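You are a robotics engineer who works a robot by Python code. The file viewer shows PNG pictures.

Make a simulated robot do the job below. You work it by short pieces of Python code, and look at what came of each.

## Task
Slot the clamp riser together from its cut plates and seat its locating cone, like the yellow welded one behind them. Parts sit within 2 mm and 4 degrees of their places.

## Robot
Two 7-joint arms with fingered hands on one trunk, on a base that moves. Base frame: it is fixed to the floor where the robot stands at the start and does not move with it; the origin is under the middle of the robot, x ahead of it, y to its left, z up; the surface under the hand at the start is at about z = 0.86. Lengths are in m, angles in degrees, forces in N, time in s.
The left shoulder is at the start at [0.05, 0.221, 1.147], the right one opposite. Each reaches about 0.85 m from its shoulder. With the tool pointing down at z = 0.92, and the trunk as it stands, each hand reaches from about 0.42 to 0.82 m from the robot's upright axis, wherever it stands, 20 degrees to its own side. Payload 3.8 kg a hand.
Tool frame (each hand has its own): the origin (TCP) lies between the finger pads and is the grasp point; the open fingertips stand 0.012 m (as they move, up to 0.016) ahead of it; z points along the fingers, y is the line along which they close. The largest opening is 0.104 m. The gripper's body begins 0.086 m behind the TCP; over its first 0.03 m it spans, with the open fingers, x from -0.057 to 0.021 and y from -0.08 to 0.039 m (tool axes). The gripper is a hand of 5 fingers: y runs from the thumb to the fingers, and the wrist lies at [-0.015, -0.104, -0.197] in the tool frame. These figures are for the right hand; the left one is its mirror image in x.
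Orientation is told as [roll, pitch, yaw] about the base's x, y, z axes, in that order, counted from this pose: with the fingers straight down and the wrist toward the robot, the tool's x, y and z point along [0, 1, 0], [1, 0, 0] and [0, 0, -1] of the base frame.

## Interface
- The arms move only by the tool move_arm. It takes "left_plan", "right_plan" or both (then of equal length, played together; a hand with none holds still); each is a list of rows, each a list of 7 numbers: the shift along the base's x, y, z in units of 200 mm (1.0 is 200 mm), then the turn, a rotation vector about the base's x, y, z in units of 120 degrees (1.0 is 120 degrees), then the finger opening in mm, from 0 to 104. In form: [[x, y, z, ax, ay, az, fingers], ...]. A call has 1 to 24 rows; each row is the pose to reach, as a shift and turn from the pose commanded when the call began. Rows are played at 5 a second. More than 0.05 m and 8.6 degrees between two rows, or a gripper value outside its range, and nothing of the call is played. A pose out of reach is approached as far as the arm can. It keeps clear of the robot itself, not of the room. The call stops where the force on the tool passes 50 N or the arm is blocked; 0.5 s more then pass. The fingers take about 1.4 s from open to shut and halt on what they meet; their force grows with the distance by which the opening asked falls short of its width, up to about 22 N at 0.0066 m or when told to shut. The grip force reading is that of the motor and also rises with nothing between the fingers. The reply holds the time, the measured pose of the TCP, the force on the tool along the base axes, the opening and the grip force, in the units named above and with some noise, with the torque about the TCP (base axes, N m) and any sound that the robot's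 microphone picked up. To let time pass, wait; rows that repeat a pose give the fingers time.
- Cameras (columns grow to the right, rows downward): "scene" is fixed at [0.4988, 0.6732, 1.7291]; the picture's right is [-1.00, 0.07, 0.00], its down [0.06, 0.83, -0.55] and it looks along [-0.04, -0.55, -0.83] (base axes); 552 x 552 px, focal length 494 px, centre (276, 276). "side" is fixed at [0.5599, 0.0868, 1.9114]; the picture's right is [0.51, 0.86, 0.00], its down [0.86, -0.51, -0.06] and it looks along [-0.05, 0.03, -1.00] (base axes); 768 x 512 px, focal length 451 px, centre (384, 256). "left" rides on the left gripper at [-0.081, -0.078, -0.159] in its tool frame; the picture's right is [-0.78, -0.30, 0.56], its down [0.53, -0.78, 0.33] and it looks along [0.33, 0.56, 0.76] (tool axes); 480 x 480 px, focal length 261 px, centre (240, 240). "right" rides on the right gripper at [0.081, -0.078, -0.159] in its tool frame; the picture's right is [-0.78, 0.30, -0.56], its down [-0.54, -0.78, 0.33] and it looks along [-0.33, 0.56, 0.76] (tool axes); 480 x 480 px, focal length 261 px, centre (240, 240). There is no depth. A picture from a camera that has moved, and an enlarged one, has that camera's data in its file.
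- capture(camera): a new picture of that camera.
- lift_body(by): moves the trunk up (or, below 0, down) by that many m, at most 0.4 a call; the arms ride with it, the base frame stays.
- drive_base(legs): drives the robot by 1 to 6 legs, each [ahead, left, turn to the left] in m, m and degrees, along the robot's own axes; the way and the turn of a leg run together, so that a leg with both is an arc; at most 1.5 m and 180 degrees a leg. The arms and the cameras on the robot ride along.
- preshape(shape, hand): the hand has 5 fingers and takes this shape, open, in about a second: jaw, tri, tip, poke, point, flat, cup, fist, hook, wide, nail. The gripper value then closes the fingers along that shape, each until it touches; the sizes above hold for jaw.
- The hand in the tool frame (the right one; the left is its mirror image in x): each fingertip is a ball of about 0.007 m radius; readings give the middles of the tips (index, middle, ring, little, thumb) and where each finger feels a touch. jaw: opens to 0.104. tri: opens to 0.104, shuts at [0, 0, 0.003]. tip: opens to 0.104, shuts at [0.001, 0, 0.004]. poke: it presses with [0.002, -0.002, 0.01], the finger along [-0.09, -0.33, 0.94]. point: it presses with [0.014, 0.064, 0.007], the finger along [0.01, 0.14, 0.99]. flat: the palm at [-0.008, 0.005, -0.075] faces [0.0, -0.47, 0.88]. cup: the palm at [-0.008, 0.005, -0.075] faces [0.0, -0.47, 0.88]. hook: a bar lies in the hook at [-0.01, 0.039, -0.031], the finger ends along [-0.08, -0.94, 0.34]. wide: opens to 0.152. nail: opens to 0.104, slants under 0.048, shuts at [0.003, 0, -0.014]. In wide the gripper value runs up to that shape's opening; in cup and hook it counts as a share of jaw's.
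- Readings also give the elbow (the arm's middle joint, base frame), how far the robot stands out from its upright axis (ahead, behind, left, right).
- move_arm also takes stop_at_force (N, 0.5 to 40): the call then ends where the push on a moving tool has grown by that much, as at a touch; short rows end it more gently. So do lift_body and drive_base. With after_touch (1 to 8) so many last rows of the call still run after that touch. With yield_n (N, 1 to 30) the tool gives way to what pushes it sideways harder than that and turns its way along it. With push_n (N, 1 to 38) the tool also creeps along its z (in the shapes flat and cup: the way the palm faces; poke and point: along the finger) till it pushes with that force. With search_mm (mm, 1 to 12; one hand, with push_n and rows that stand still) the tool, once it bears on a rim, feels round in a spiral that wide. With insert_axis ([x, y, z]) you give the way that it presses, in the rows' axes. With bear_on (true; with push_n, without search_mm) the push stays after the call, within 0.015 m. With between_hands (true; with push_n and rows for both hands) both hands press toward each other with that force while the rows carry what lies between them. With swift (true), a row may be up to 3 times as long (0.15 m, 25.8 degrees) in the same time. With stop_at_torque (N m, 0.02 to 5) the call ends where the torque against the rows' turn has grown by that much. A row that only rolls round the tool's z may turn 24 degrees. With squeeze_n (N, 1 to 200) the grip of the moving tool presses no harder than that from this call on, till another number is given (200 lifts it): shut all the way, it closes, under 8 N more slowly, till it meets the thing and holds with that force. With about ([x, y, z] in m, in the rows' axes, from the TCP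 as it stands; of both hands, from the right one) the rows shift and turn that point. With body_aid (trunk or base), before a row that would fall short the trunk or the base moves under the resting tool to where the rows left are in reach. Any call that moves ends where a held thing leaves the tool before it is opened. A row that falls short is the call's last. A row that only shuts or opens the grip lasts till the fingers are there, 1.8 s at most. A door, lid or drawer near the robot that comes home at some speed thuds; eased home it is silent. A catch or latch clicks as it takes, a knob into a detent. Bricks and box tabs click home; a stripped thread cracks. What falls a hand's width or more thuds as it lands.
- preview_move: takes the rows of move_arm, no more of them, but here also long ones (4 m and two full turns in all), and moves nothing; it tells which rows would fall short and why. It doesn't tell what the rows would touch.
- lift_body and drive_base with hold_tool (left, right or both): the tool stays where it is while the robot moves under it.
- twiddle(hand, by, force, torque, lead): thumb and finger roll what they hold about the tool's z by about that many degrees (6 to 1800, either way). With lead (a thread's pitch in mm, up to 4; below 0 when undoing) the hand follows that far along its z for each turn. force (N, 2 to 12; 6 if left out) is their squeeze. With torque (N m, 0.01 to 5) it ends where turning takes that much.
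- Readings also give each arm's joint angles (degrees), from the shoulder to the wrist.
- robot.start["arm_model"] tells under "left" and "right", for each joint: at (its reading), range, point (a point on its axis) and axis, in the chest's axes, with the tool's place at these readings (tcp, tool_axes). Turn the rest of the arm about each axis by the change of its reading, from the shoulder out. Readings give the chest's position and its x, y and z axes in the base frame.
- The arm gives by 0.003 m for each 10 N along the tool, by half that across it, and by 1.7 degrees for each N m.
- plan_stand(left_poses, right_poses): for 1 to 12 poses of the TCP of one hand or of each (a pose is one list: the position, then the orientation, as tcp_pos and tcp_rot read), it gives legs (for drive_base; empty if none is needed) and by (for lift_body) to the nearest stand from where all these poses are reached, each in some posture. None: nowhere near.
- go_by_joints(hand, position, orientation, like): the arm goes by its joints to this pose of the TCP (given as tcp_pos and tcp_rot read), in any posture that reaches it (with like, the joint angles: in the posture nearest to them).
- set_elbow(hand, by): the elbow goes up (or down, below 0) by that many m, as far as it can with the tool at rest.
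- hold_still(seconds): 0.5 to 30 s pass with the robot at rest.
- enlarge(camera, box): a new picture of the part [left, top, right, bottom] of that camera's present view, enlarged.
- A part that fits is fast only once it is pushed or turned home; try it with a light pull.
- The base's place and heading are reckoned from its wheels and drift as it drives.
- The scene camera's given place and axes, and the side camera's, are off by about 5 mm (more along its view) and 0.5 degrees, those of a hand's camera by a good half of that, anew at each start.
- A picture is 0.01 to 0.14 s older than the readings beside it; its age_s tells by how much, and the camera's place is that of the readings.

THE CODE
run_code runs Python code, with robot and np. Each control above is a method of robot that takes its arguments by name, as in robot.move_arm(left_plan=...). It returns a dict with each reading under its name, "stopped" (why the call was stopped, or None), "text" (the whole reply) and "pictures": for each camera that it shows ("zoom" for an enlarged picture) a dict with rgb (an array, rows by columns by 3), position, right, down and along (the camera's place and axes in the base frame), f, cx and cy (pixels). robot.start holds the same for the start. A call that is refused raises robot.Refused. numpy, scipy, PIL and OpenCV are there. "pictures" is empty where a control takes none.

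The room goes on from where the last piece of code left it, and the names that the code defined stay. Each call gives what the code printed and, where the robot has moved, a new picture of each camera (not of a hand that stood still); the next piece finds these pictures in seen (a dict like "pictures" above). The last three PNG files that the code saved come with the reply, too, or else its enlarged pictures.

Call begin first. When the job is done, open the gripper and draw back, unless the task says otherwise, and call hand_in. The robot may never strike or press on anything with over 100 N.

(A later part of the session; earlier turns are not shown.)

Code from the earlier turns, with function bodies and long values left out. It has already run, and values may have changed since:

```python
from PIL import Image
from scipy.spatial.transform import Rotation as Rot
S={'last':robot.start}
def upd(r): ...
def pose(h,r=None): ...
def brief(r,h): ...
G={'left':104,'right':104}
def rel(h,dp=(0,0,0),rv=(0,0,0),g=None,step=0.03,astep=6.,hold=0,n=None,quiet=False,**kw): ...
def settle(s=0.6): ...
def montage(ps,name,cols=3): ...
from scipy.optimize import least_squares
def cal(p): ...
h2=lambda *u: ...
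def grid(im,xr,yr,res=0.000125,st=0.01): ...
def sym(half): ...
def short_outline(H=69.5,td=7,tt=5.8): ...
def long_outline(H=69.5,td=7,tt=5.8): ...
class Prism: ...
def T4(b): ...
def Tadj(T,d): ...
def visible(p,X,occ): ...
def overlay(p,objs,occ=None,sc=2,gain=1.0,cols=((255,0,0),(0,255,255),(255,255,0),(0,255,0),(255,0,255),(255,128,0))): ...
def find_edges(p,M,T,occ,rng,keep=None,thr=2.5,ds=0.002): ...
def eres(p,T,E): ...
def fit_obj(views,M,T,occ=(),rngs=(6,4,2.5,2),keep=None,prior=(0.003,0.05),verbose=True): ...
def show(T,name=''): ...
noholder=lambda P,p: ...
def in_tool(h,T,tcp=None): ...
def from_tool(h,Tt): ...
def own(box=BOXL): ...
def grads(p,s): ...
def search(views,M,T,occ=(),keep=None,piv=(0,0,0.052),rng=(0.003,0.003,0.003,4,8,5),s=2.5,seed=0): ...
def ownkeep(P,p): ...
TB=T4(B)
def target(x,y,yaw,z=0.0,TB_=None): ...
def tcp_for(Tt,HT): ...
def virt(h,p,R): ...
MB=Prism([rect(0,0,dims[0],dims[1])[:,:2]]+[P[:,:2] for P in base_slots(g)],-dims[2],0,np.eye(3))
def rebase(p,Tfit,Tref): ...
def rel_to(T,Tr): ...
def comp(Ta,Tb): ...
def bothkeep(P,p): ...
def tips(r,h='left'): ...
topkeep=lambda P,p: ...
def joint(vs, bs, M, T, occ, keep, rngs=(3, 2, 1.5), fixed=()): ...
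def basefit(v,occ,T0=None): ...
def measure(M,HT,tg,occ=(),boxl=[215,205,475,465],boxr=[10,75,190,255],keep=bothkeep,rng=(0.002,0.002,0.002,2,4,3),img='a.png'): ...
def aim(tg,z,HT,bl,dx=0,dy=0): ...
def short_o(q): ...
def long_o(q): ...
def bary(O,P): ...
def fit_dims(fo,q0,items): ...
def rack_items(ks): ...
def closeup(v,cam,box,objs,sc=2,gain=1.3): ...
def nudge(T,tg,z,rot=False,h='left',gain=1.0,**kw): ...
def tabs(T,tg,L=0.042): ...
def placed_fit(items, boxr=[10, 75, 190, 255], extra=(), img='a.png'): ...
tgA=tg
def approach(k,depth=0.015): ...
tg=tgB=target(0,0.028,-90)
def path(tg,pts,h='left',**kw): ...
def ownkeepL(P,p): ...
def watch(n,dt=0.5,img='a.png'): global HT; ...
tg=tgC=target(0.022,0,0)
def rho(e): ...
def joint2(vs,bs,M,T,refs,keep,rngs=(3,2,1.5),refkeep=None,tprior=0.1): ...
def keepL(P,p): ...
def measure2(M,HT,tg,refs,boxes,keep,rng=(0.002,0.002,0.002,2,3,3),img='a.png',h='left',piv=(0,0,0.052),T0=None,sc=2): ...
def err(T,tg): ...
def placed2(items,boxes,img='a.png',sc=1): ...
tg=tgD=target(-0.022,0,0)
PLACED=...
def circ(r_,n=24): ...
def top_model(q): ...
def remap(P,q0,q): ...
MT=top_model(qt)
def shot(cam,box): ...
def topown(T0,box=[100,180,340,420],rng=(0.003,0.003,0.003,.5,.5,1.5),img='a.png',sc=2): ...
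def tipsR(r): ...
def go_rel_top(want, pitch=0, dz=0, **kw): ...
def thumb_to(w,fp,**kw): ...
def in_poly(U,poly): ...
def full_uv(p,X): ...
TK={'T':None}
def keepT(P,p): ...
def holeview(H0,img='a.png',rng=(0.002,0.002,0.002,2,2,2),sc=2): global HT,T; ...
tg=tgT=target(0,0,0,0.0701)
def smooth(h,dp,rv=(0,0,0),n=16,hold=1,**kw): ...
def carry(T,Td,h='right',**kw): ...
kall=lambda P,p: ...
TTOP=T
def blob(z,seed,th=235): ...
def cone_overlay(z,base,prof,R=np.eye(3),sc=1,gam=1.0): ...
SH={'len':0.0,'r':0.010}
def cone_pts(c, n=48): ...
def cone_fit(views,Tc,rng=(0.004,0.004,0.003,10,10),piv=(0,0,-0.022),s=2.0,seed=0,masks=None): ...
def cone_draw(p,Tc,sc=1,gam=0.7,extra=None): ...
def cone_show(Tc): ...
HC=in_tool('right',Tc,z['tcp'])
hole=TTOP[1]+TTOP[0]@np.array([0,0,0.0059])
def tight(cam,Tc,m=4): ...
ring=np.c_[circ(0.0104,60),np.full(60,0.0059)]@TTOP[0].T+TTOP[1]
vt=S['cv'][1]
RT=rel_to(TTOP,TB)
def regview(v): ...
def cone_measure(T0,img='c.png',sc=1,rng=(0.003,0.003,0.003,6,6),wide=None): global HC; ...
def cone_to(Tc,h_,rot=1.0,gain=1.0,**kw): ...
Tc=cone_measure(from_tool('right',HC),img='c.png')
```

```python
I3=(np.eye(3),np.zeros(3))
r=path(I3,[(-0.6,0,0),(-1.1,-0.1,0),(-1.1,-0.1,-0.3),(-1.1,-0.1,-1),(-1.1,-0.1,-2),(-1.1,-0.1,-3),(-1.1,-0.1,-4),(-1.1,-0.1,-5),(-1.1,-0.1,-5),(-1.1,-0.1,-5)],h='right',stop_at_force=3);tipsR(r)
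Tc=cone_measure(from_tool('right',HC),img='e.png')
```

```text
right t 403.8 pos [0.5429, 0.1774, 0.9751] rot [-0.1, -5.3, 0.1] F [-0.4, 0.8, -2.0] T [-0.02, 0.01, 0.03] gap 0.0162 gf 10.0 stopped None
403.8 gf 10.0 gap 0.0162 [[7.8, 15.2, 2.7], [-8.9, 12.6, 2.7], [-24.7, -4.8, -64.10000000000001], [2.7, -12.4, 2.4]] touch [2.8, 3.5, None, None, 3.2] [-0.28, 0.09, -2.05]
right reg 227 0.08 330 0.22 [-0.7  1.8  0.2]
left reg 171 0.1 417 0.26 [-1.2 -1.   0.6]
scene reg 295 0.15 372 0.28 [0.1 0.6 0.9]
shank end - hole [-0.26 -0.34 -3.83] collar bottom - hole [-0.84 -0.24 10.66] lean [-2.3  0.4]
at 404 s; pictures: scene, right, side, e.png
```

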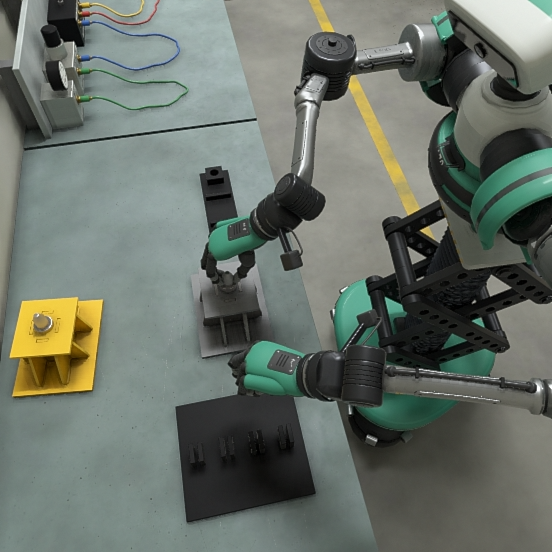

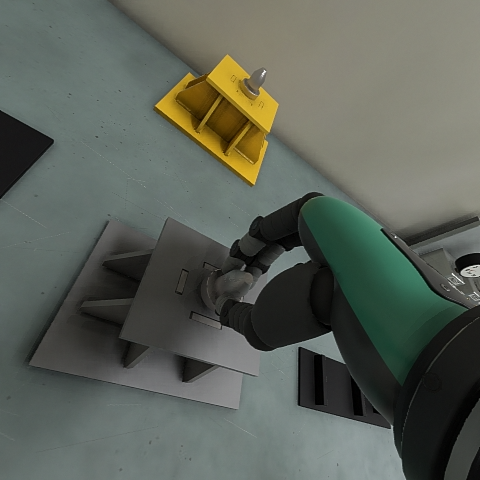

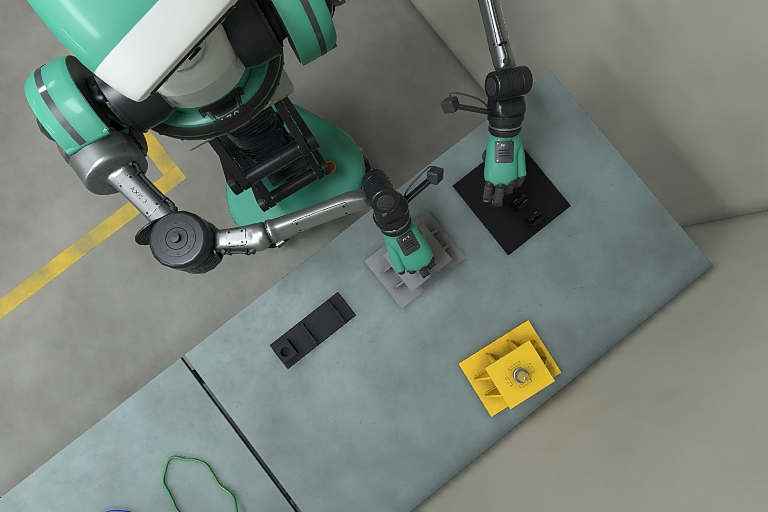

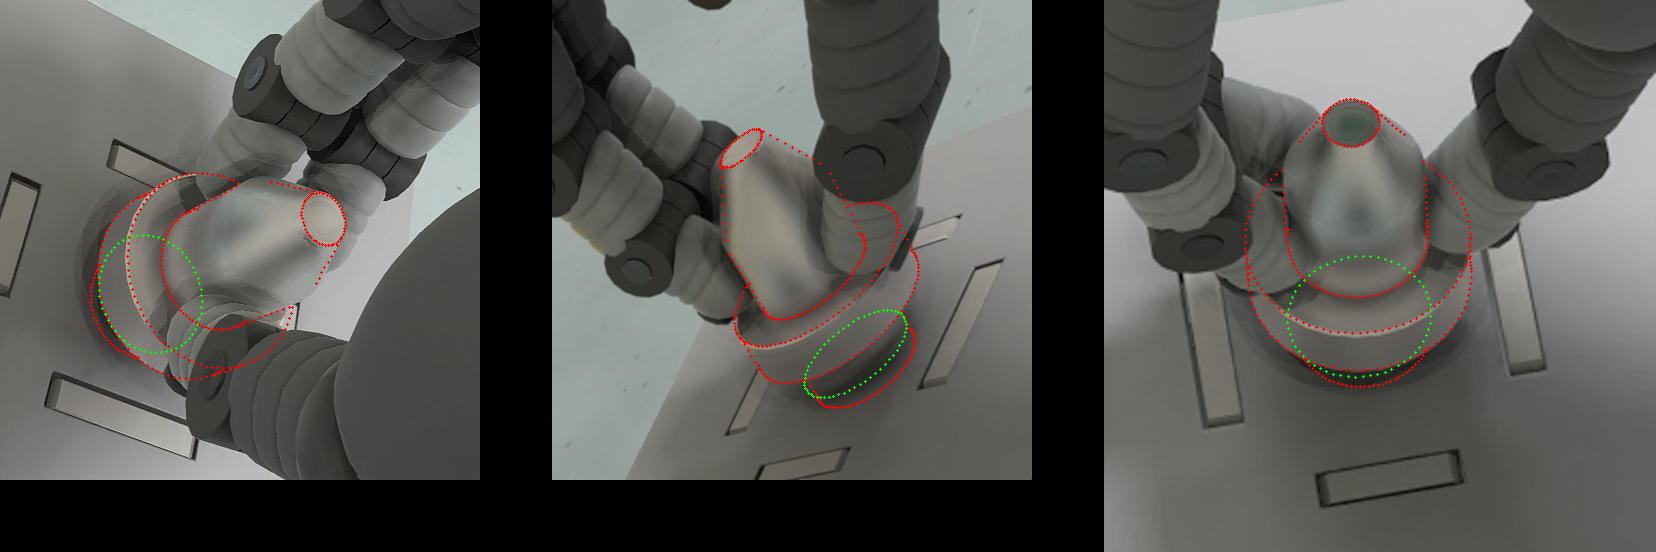

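```python
pts=[(min(1.0,0.2*k),min(0.2,0.05*k),-1.0*k) for k in range(1,13)]
r=path(I3,pts+[pts[-1]]*3,h='right',stop_at_force=4);tipsR(r)
SH['len0']=SH['len'];SH['len']=0.0
Tc=cone_measure(from_tool('right',HC),img='c.png')
```

```text
right t 407.1 pos [0.5441, 0.1781, 0.9654] rot [-0.1, -5.2, 0.1] F [0.2, -0.4, -0.6] T [0.0, 0.06, -0.02] gap 0.0148 gf 10.1 stopped stopped in row 14 (right hand): the force on the tool changed by as much as was asked; the commanded pose now lies on the row's line, as far along as the tool got
407.1 gf 10.1 gap 0.0148 [[9.5, 14.3, 4.2], [-8.9, 12.6, 2.7], [-24.7, -4.8, -64.10000000000001], [1.1, -13.700000000000001, 1.9]] touch [3.2, 3.2, None, None, 2.7] [0.21, -0.55, 2.56]
right reg 232 0.08 323 0.21 [-1.2  0.2  0.5]
left reg 175 0.09 428 0.24 [-1.2 -1.   0.5]
scene reg 290 0.15 375 0.34 [0.  0.7 1. ]
shank end - hole [0.5  0.22 0.95] collar bottom - hole [0.5  0.22 0.95] lean [-0.9  0.6]
at 407 s; pictures: scene, right, side, c.png
```

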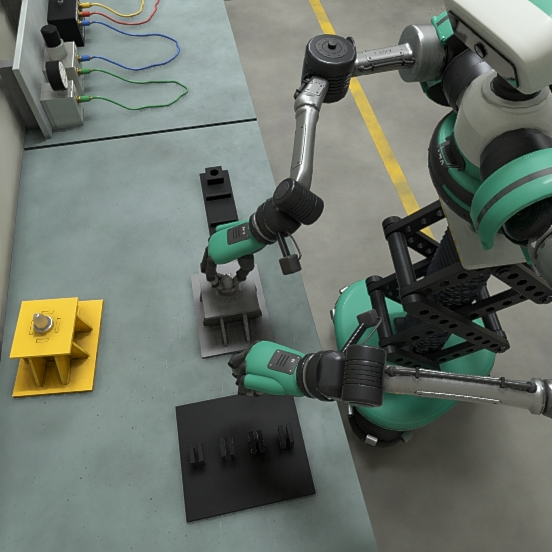

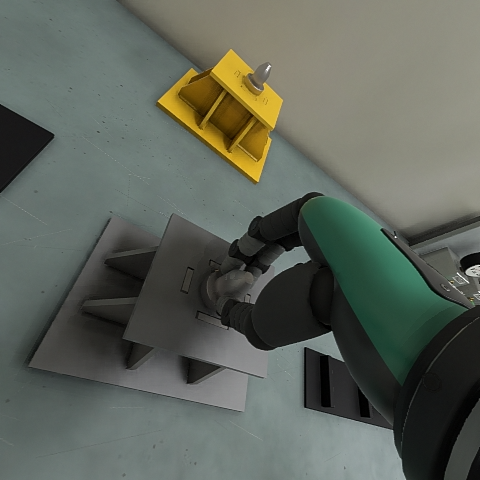

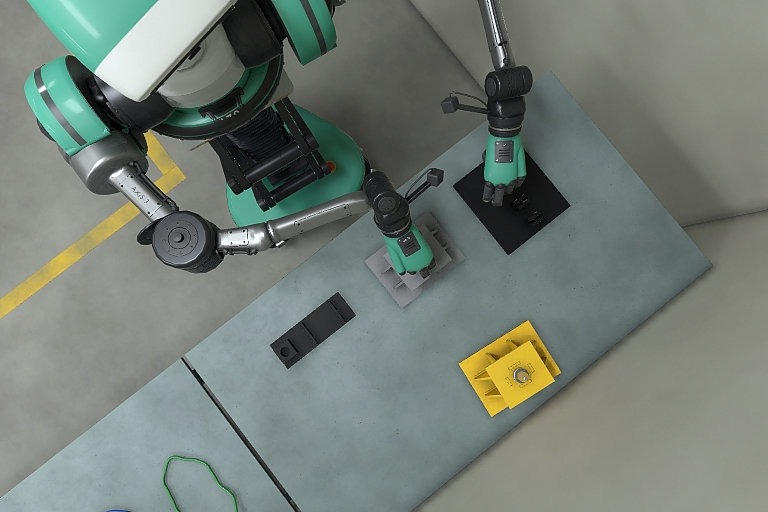

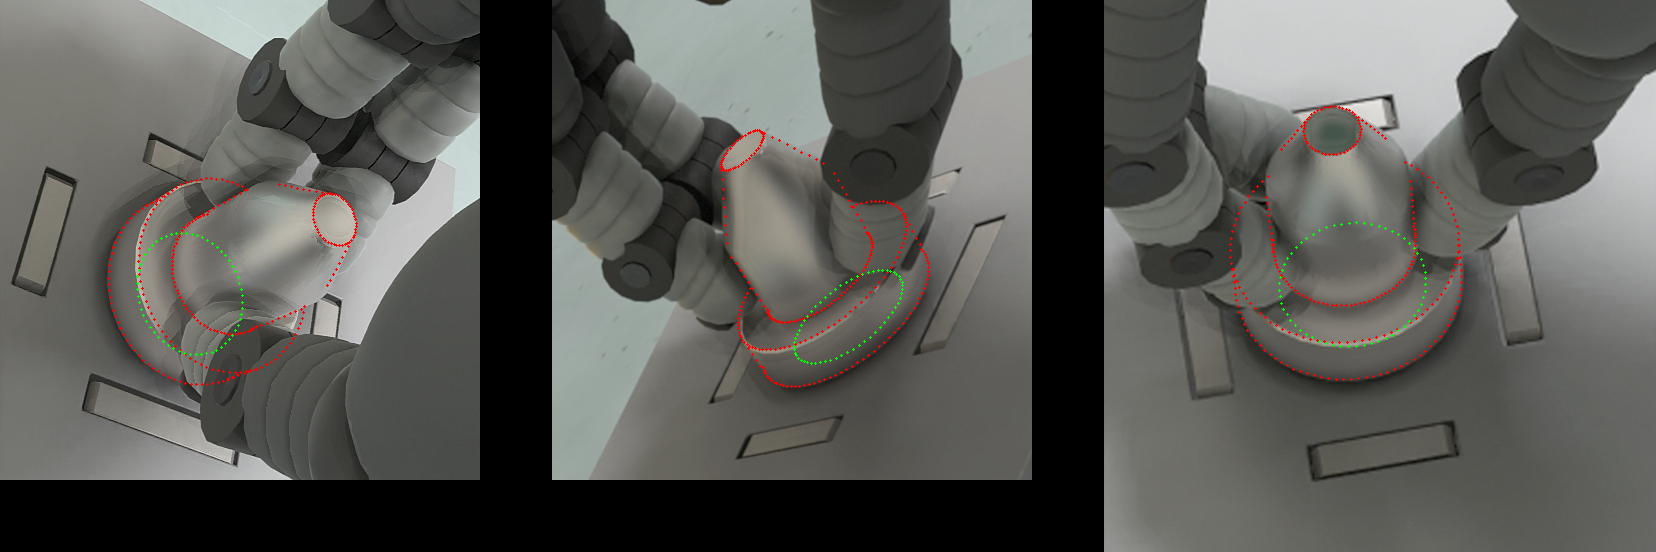

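```python
rows=[[0,0,0,0,0,0,g_] for g_ in (12,16,20,25,31,38,46,46)]
G['right']=46
r=upd(robot.move_arm(right_plan=rows));brief(r,'right');tipsR(r)
r=rel('right',(0,0,0.03),n=5,stop_at_force=4)
if r['stopped'] is None: r=rel('right',(0,0,0.04),n=3,hold=2)
Tc=cone_measure(Tc,img='e.png',wide=[('right',[0,205,275,480]),('left',[295,10,480,240]),('scene',[180,250,290,360])])
```

```text
right t 409.8 pos [0.5444, 0.1783, 0.965] rot [-0.1, -5.3, 0.1] F [0.3, -0.7, -0.1] T [-0.01, 0.02, 0.02] gap 0.0451 gf 0.0 stopped None
409.8 gf 0.0 gap 0.0451 [[9.0, 29.5, 4.6], [-8.8, 30.099999999999998, 4.0], [-25.2, -6.7, -54.800000000000004], [0.0, -29.9, 2.1]] touch [] [-0.16, 0.02, 0.07]
right t 411.4 pos [0.5449, 0.178, 0.9941] rot [-0.1, -5.3, 0.1] F [-0.5, 0.3, 0.2] T [0.0, 0.0, -0.02] gap 0.0451 gf 0.1 stopped None
right t 412.4 pos [0.5454, 0.1793, 1.0336] rot [-0.1, -5.3, 0.1] F [0.4, 0.3, 0.1] T [0.0, -0.01, 0.0] gap 0.0451 gf 0.0 stopped None
right reg 237 0.09 478 0.33 [-0.1 -0.3  1.1]
left reg 167 0.11 444 0.23 [-1.1 -1.   0.5]
scene reg 295 0.09 444 0.3 [0.  0.8 1.1]
shank end - hole [0.26 0.75 0.08] collar bottom - hole [0.26 0.75 0.08] lean [ 0.4 -0.7]
at 412 s; pictures: scene, right, side, e.png
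```

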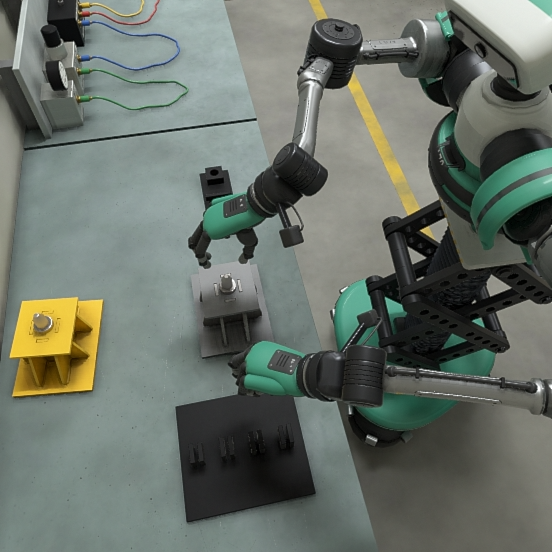

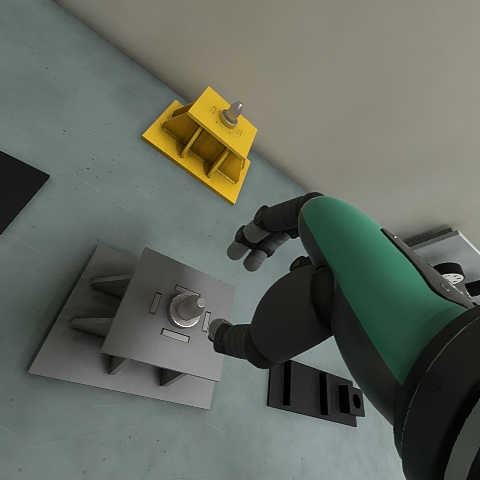

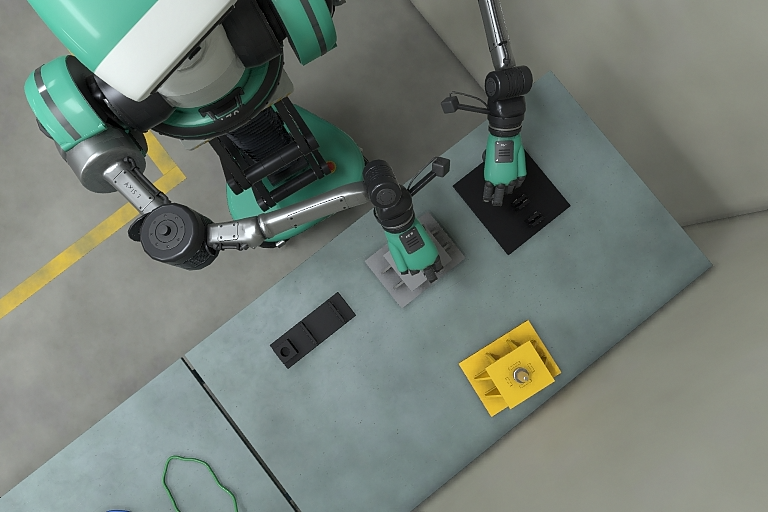

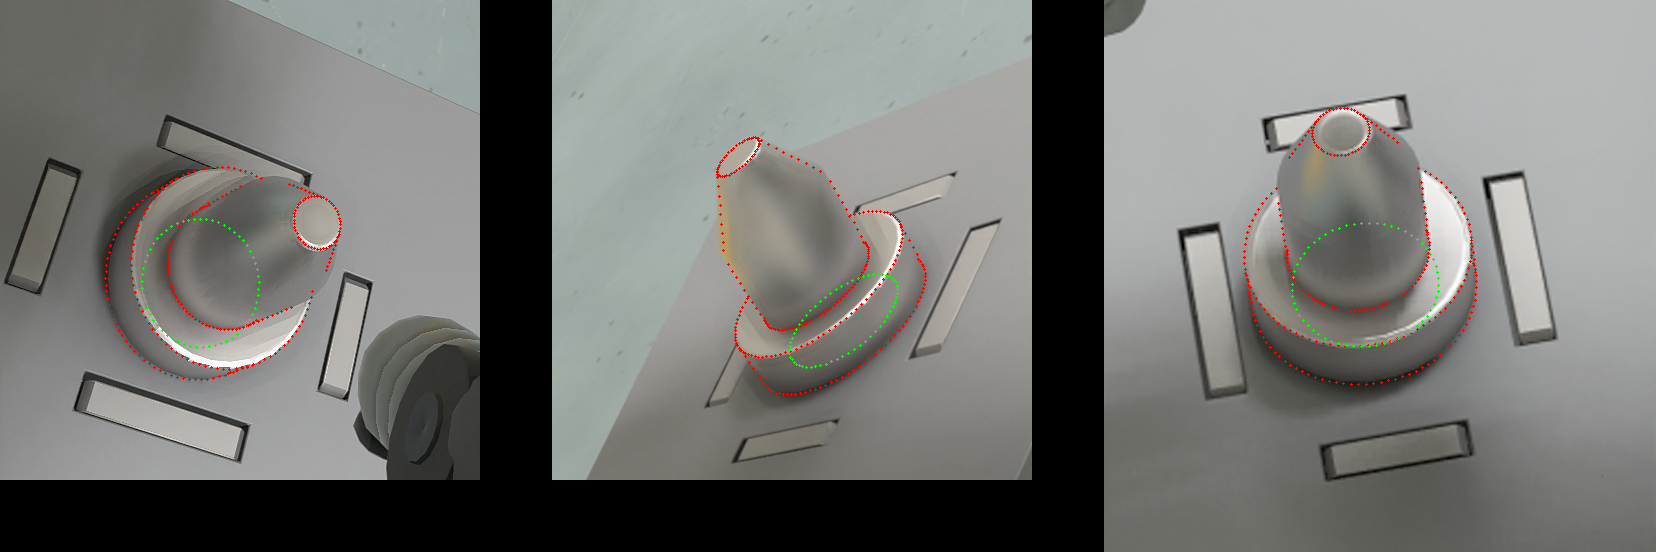

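```python
r=smooth('right',(-0.04,-0.20,0.05),(0,5,0),10,2)
a=shot('scene',[175,250,290,365]);b=shot('scene',[0,285,115,400]);c=shot('left',[280,0,480,240])
d=shot('side',[352,205,514,313]);e=shot('side',[432,314,594,422]);f=shot('scene',[165,380,325,540])
gm=lambda v:(255*(v['rgb']/255.)**0.75).astype(np.uint8)
montage([gm(v) for v in (a,b,c,d,e,f)],'c.png',3)
```

```text
right t 414.9 pos [0.505, -0.022, 1.0856] rot [-0.3, -0.4, 0.2] F [-0.2, -0.4, -0.5] T [-0.02, 0.02, 0.03] gap 0.0451 gf 0.1 stopped None
at 415 s; pictures: scene, right, side
```

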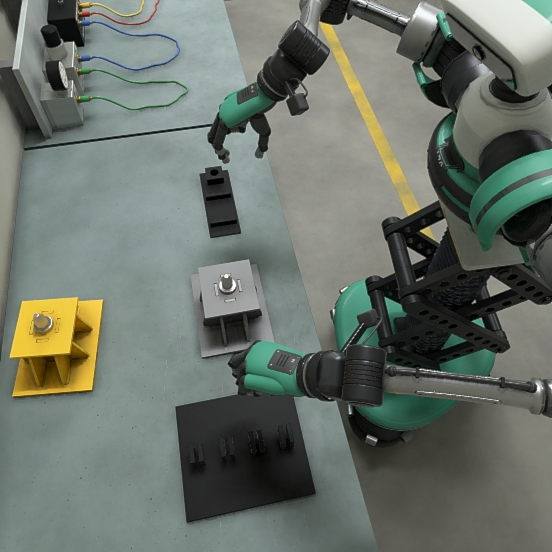

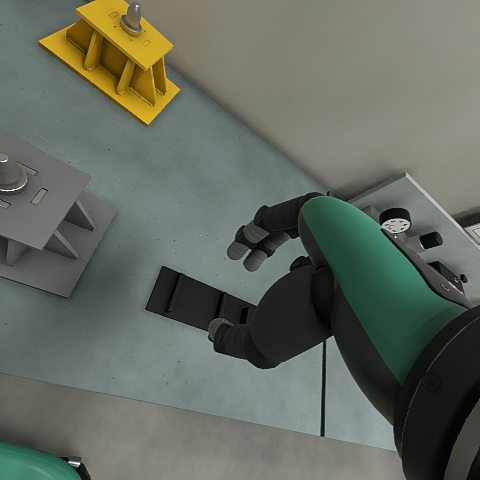

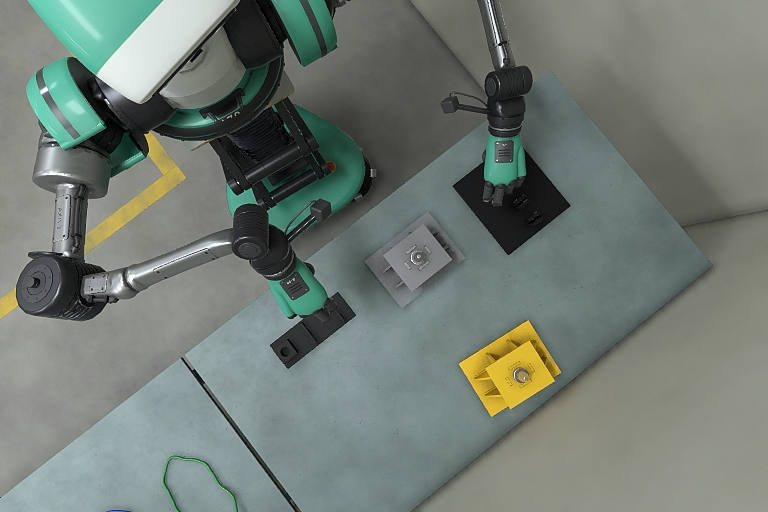

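```python
items=[(M_,T_,min([tgA,tgB,tgC,tgD],key=lambda t:np.linalg.norm(t[1]-T_[1]))) for M_,T_ in PLACED]+[(MT,TTOP,tgT)]
out=placed2(items,[('right',[0,115,190,305]),('left',[295,10,480,240]),('scene',[180,250,290,360]),('side',[337,205,499,313])],img='f.png')
```

```text
joint [(66, 0.09, 0.25), (78, 0.12, 0.26), (96, 0.11, 0.26), (91, 0.07, 0.35)]
placed 0 [0.02 0.28 0.25] [ 0.03 -0.17  0.22]
numpy/_core/fromnumeric.py:3860: RuntimeWarning: Mean of empty slice.
  return _methods._mean(a, axis=axis, dtype=dtype,
numpy/_core/_methods.py:144: RuntimeWarning: invalid value encountered in scalar divide
  ret = ret.dtype.type(ret / rcount)
  joint [(0, 0.08, nan), (83, 0.11, 0.2), (104, 0.11, 0.17), (91, 0.07, 0.31)]
placed 1 [-0.05  0.35  0.39] [ 0.   -0.1   0.05]
  joint [(100, 0.1, 0.22), (103, 0.11, 0.17), (131, 0.09, 0.14), (154, 0.06, 0.28)]
placed 2 [0.04 0.35 0.42] [-0.02 -0.09  0.1 ]
  joint [(86, 0.12, 0.24), (130, 0.13, 0.13), (141, 0.1, 0.25), (150, 0.07, 0.28)]
placed 3 [-0.16  0.1   0.44] [ 0.13  0.07 -0.09]
  joint [(236, 0.13, 0.06), (402, 0.11, 0.23), (433, 0.1, 0.18), (456, 0.08, 0.24)]
placed 4 [0.33 0.24 0.13] [ 0.04 -0.02  0.  ]
base [545.7  179.62 867.06] [0.02 0.02 7.43]
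base [545.34 178.19 866.88] [-0.01  0.02  7.43]
base [546.76 179.55 867.04] [-0.    0.04  7.42]
base [546.81 178.82 867.45] [-0.01 -0.05  7.44]
at 415 s; pictures: none, as the robot has not moved
```

View /workdir/runs/start0/c.png

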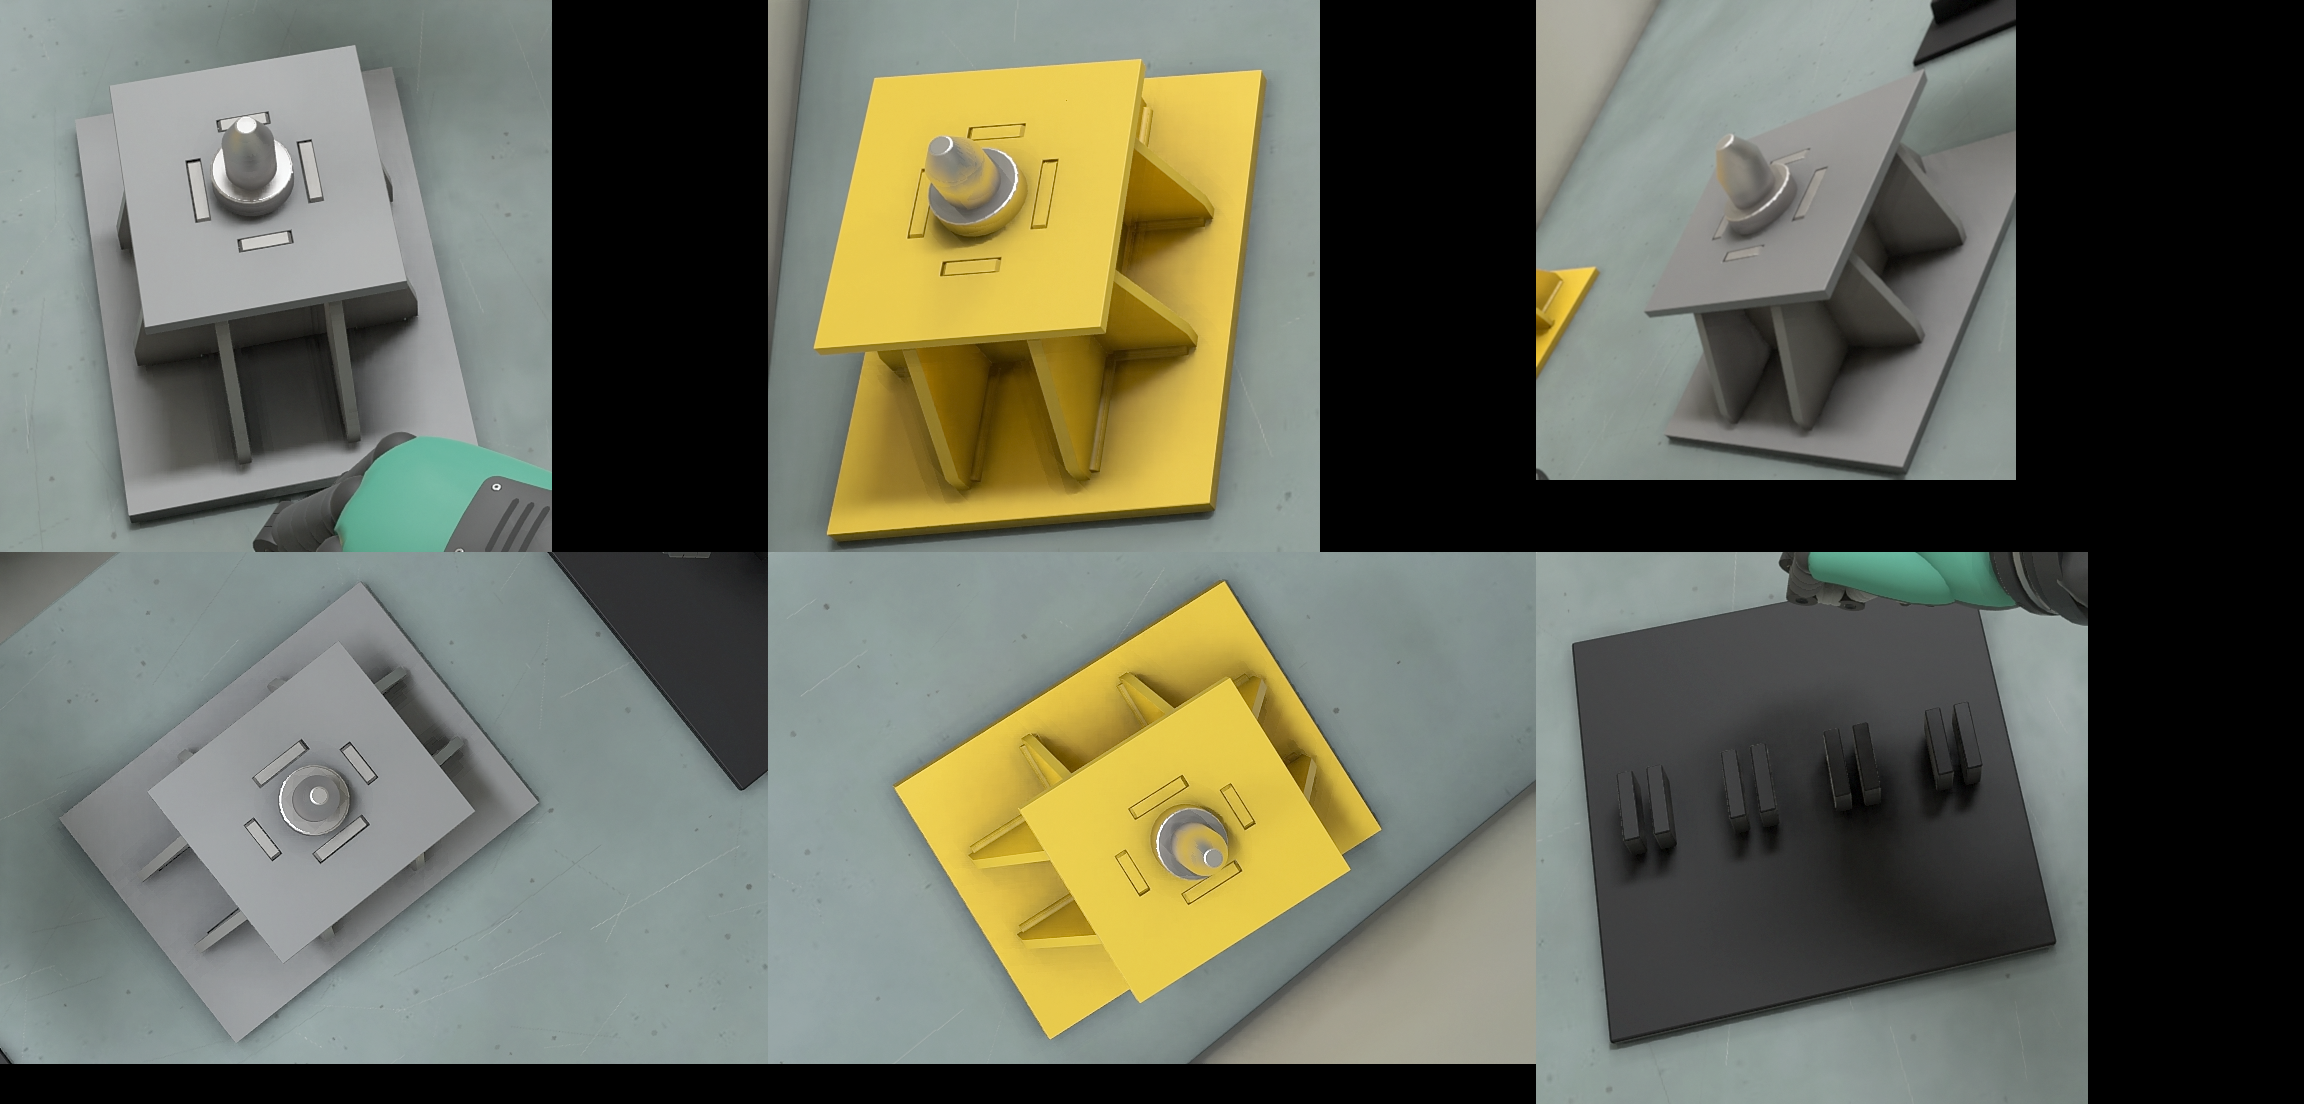

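```python
r=rel('left',(0,0.02,0.10),g=80,n=6,hold=1)
r=rel('right',(0,-0.14,0.0),g=80,n=7,hold=1)
r=settle(2.0)
v=[shot('scene',[180,250,290,360]),shot('side',[337,205,499,313])]
bs=[regview(x) for x in v]
ws=[rebase(tight(x['cam'],Tc),b,TB) for x,b in zip(v,bs)]
T2=cone_fit(ws,Tc,rng=(0.002,0.002,0.002,3,3));ax=T2[0][:,2]
print('collar bottom - hole',((T2[1]-0.0397*ax-hole)*1000).round(2),np.degrees(ax[:2]).round(1))
montage([x['rgb'] for x in v],'g.png',2)
```

```text
left t 416.8 pos [0.5002, 0.4027, 1.0835] rot [7.2, -12.8, -32.1] F [1.2, -0.4, -0.1] T [-0.02, -0.02, -0.02] gap 0.0801 gf 0.0 stopped None
right t 418.7 pos [0.5039, -0.1625, 1.0845] rot [-0.2, -0.4, 0.2] F [0.3, 0.3, 0.0] T [-0.05, 0.01, 0.02] gap 0.0776 gf 0.0 stopped None
scene reg 229 0.08 461 0.25 [0.1 0.5 0.7]
side reg 350 0.07 470 0.24 [ 0.1 -0.1  1.3]
collar bottom - hole [ 0.27  1.18 -0.27] [-0.  -1.8]
at 421 s; pictures: scene, right, left, side, g.png
```

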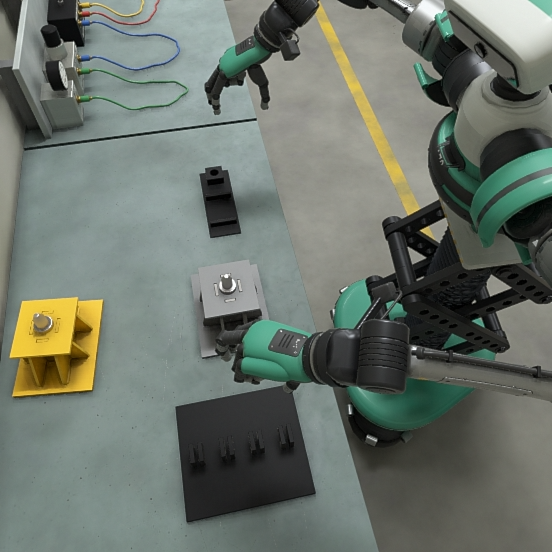

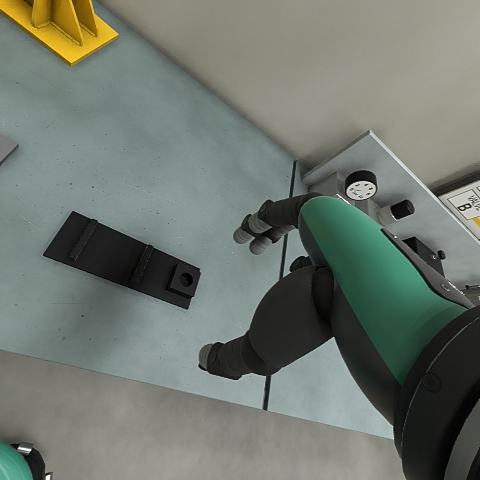

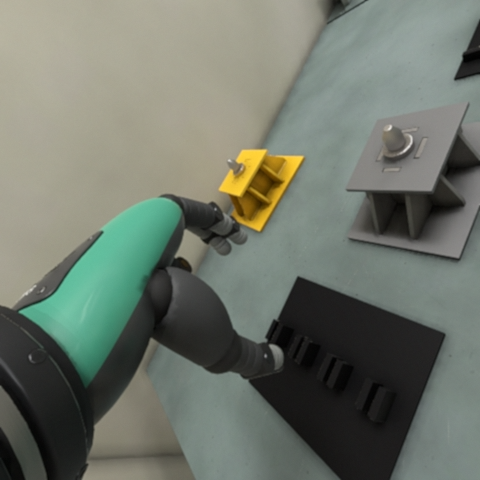

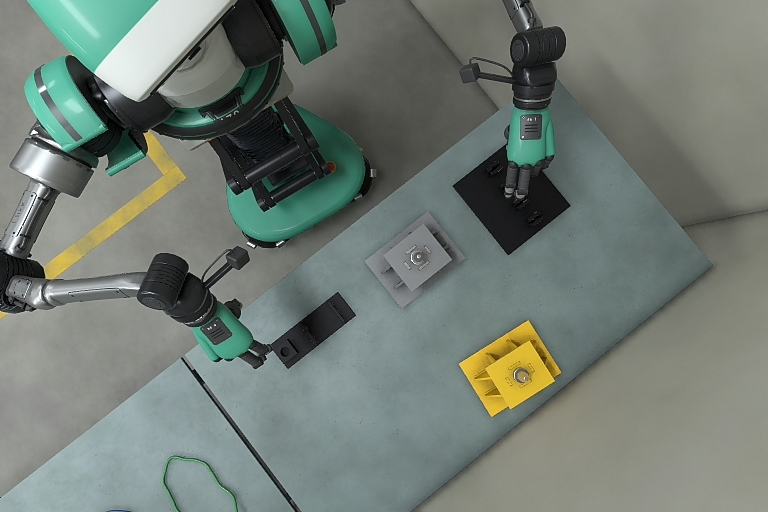

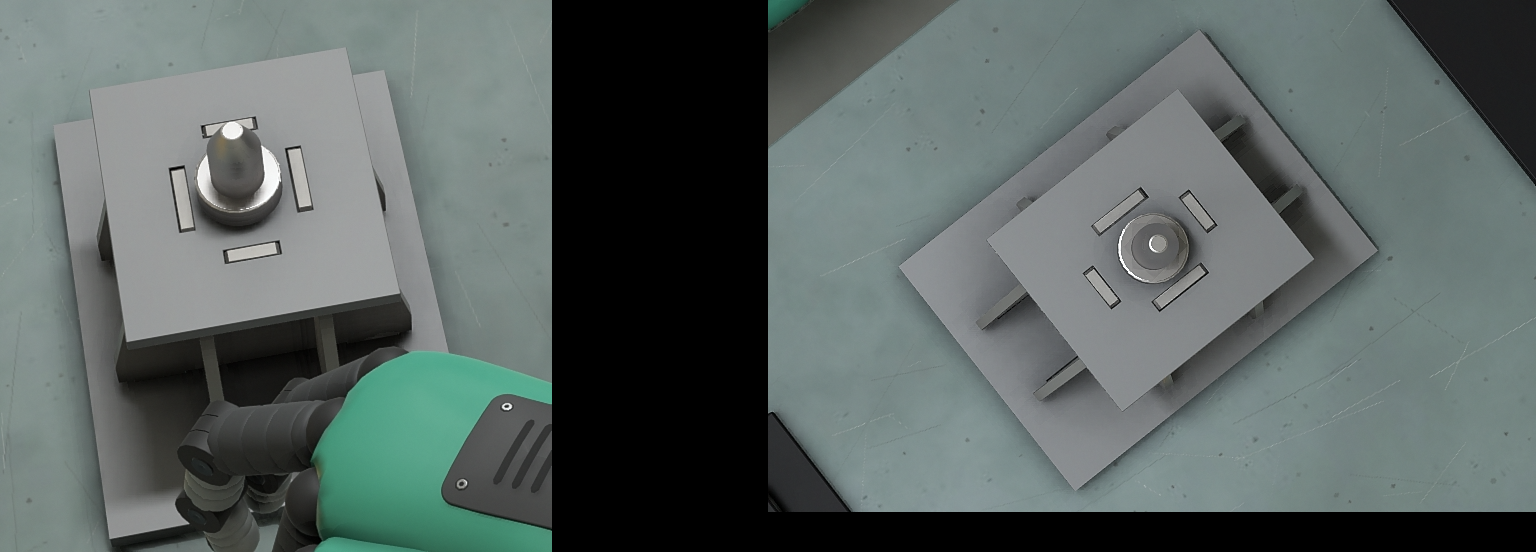

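Request:
hand_in()

```text
Handed in.
```

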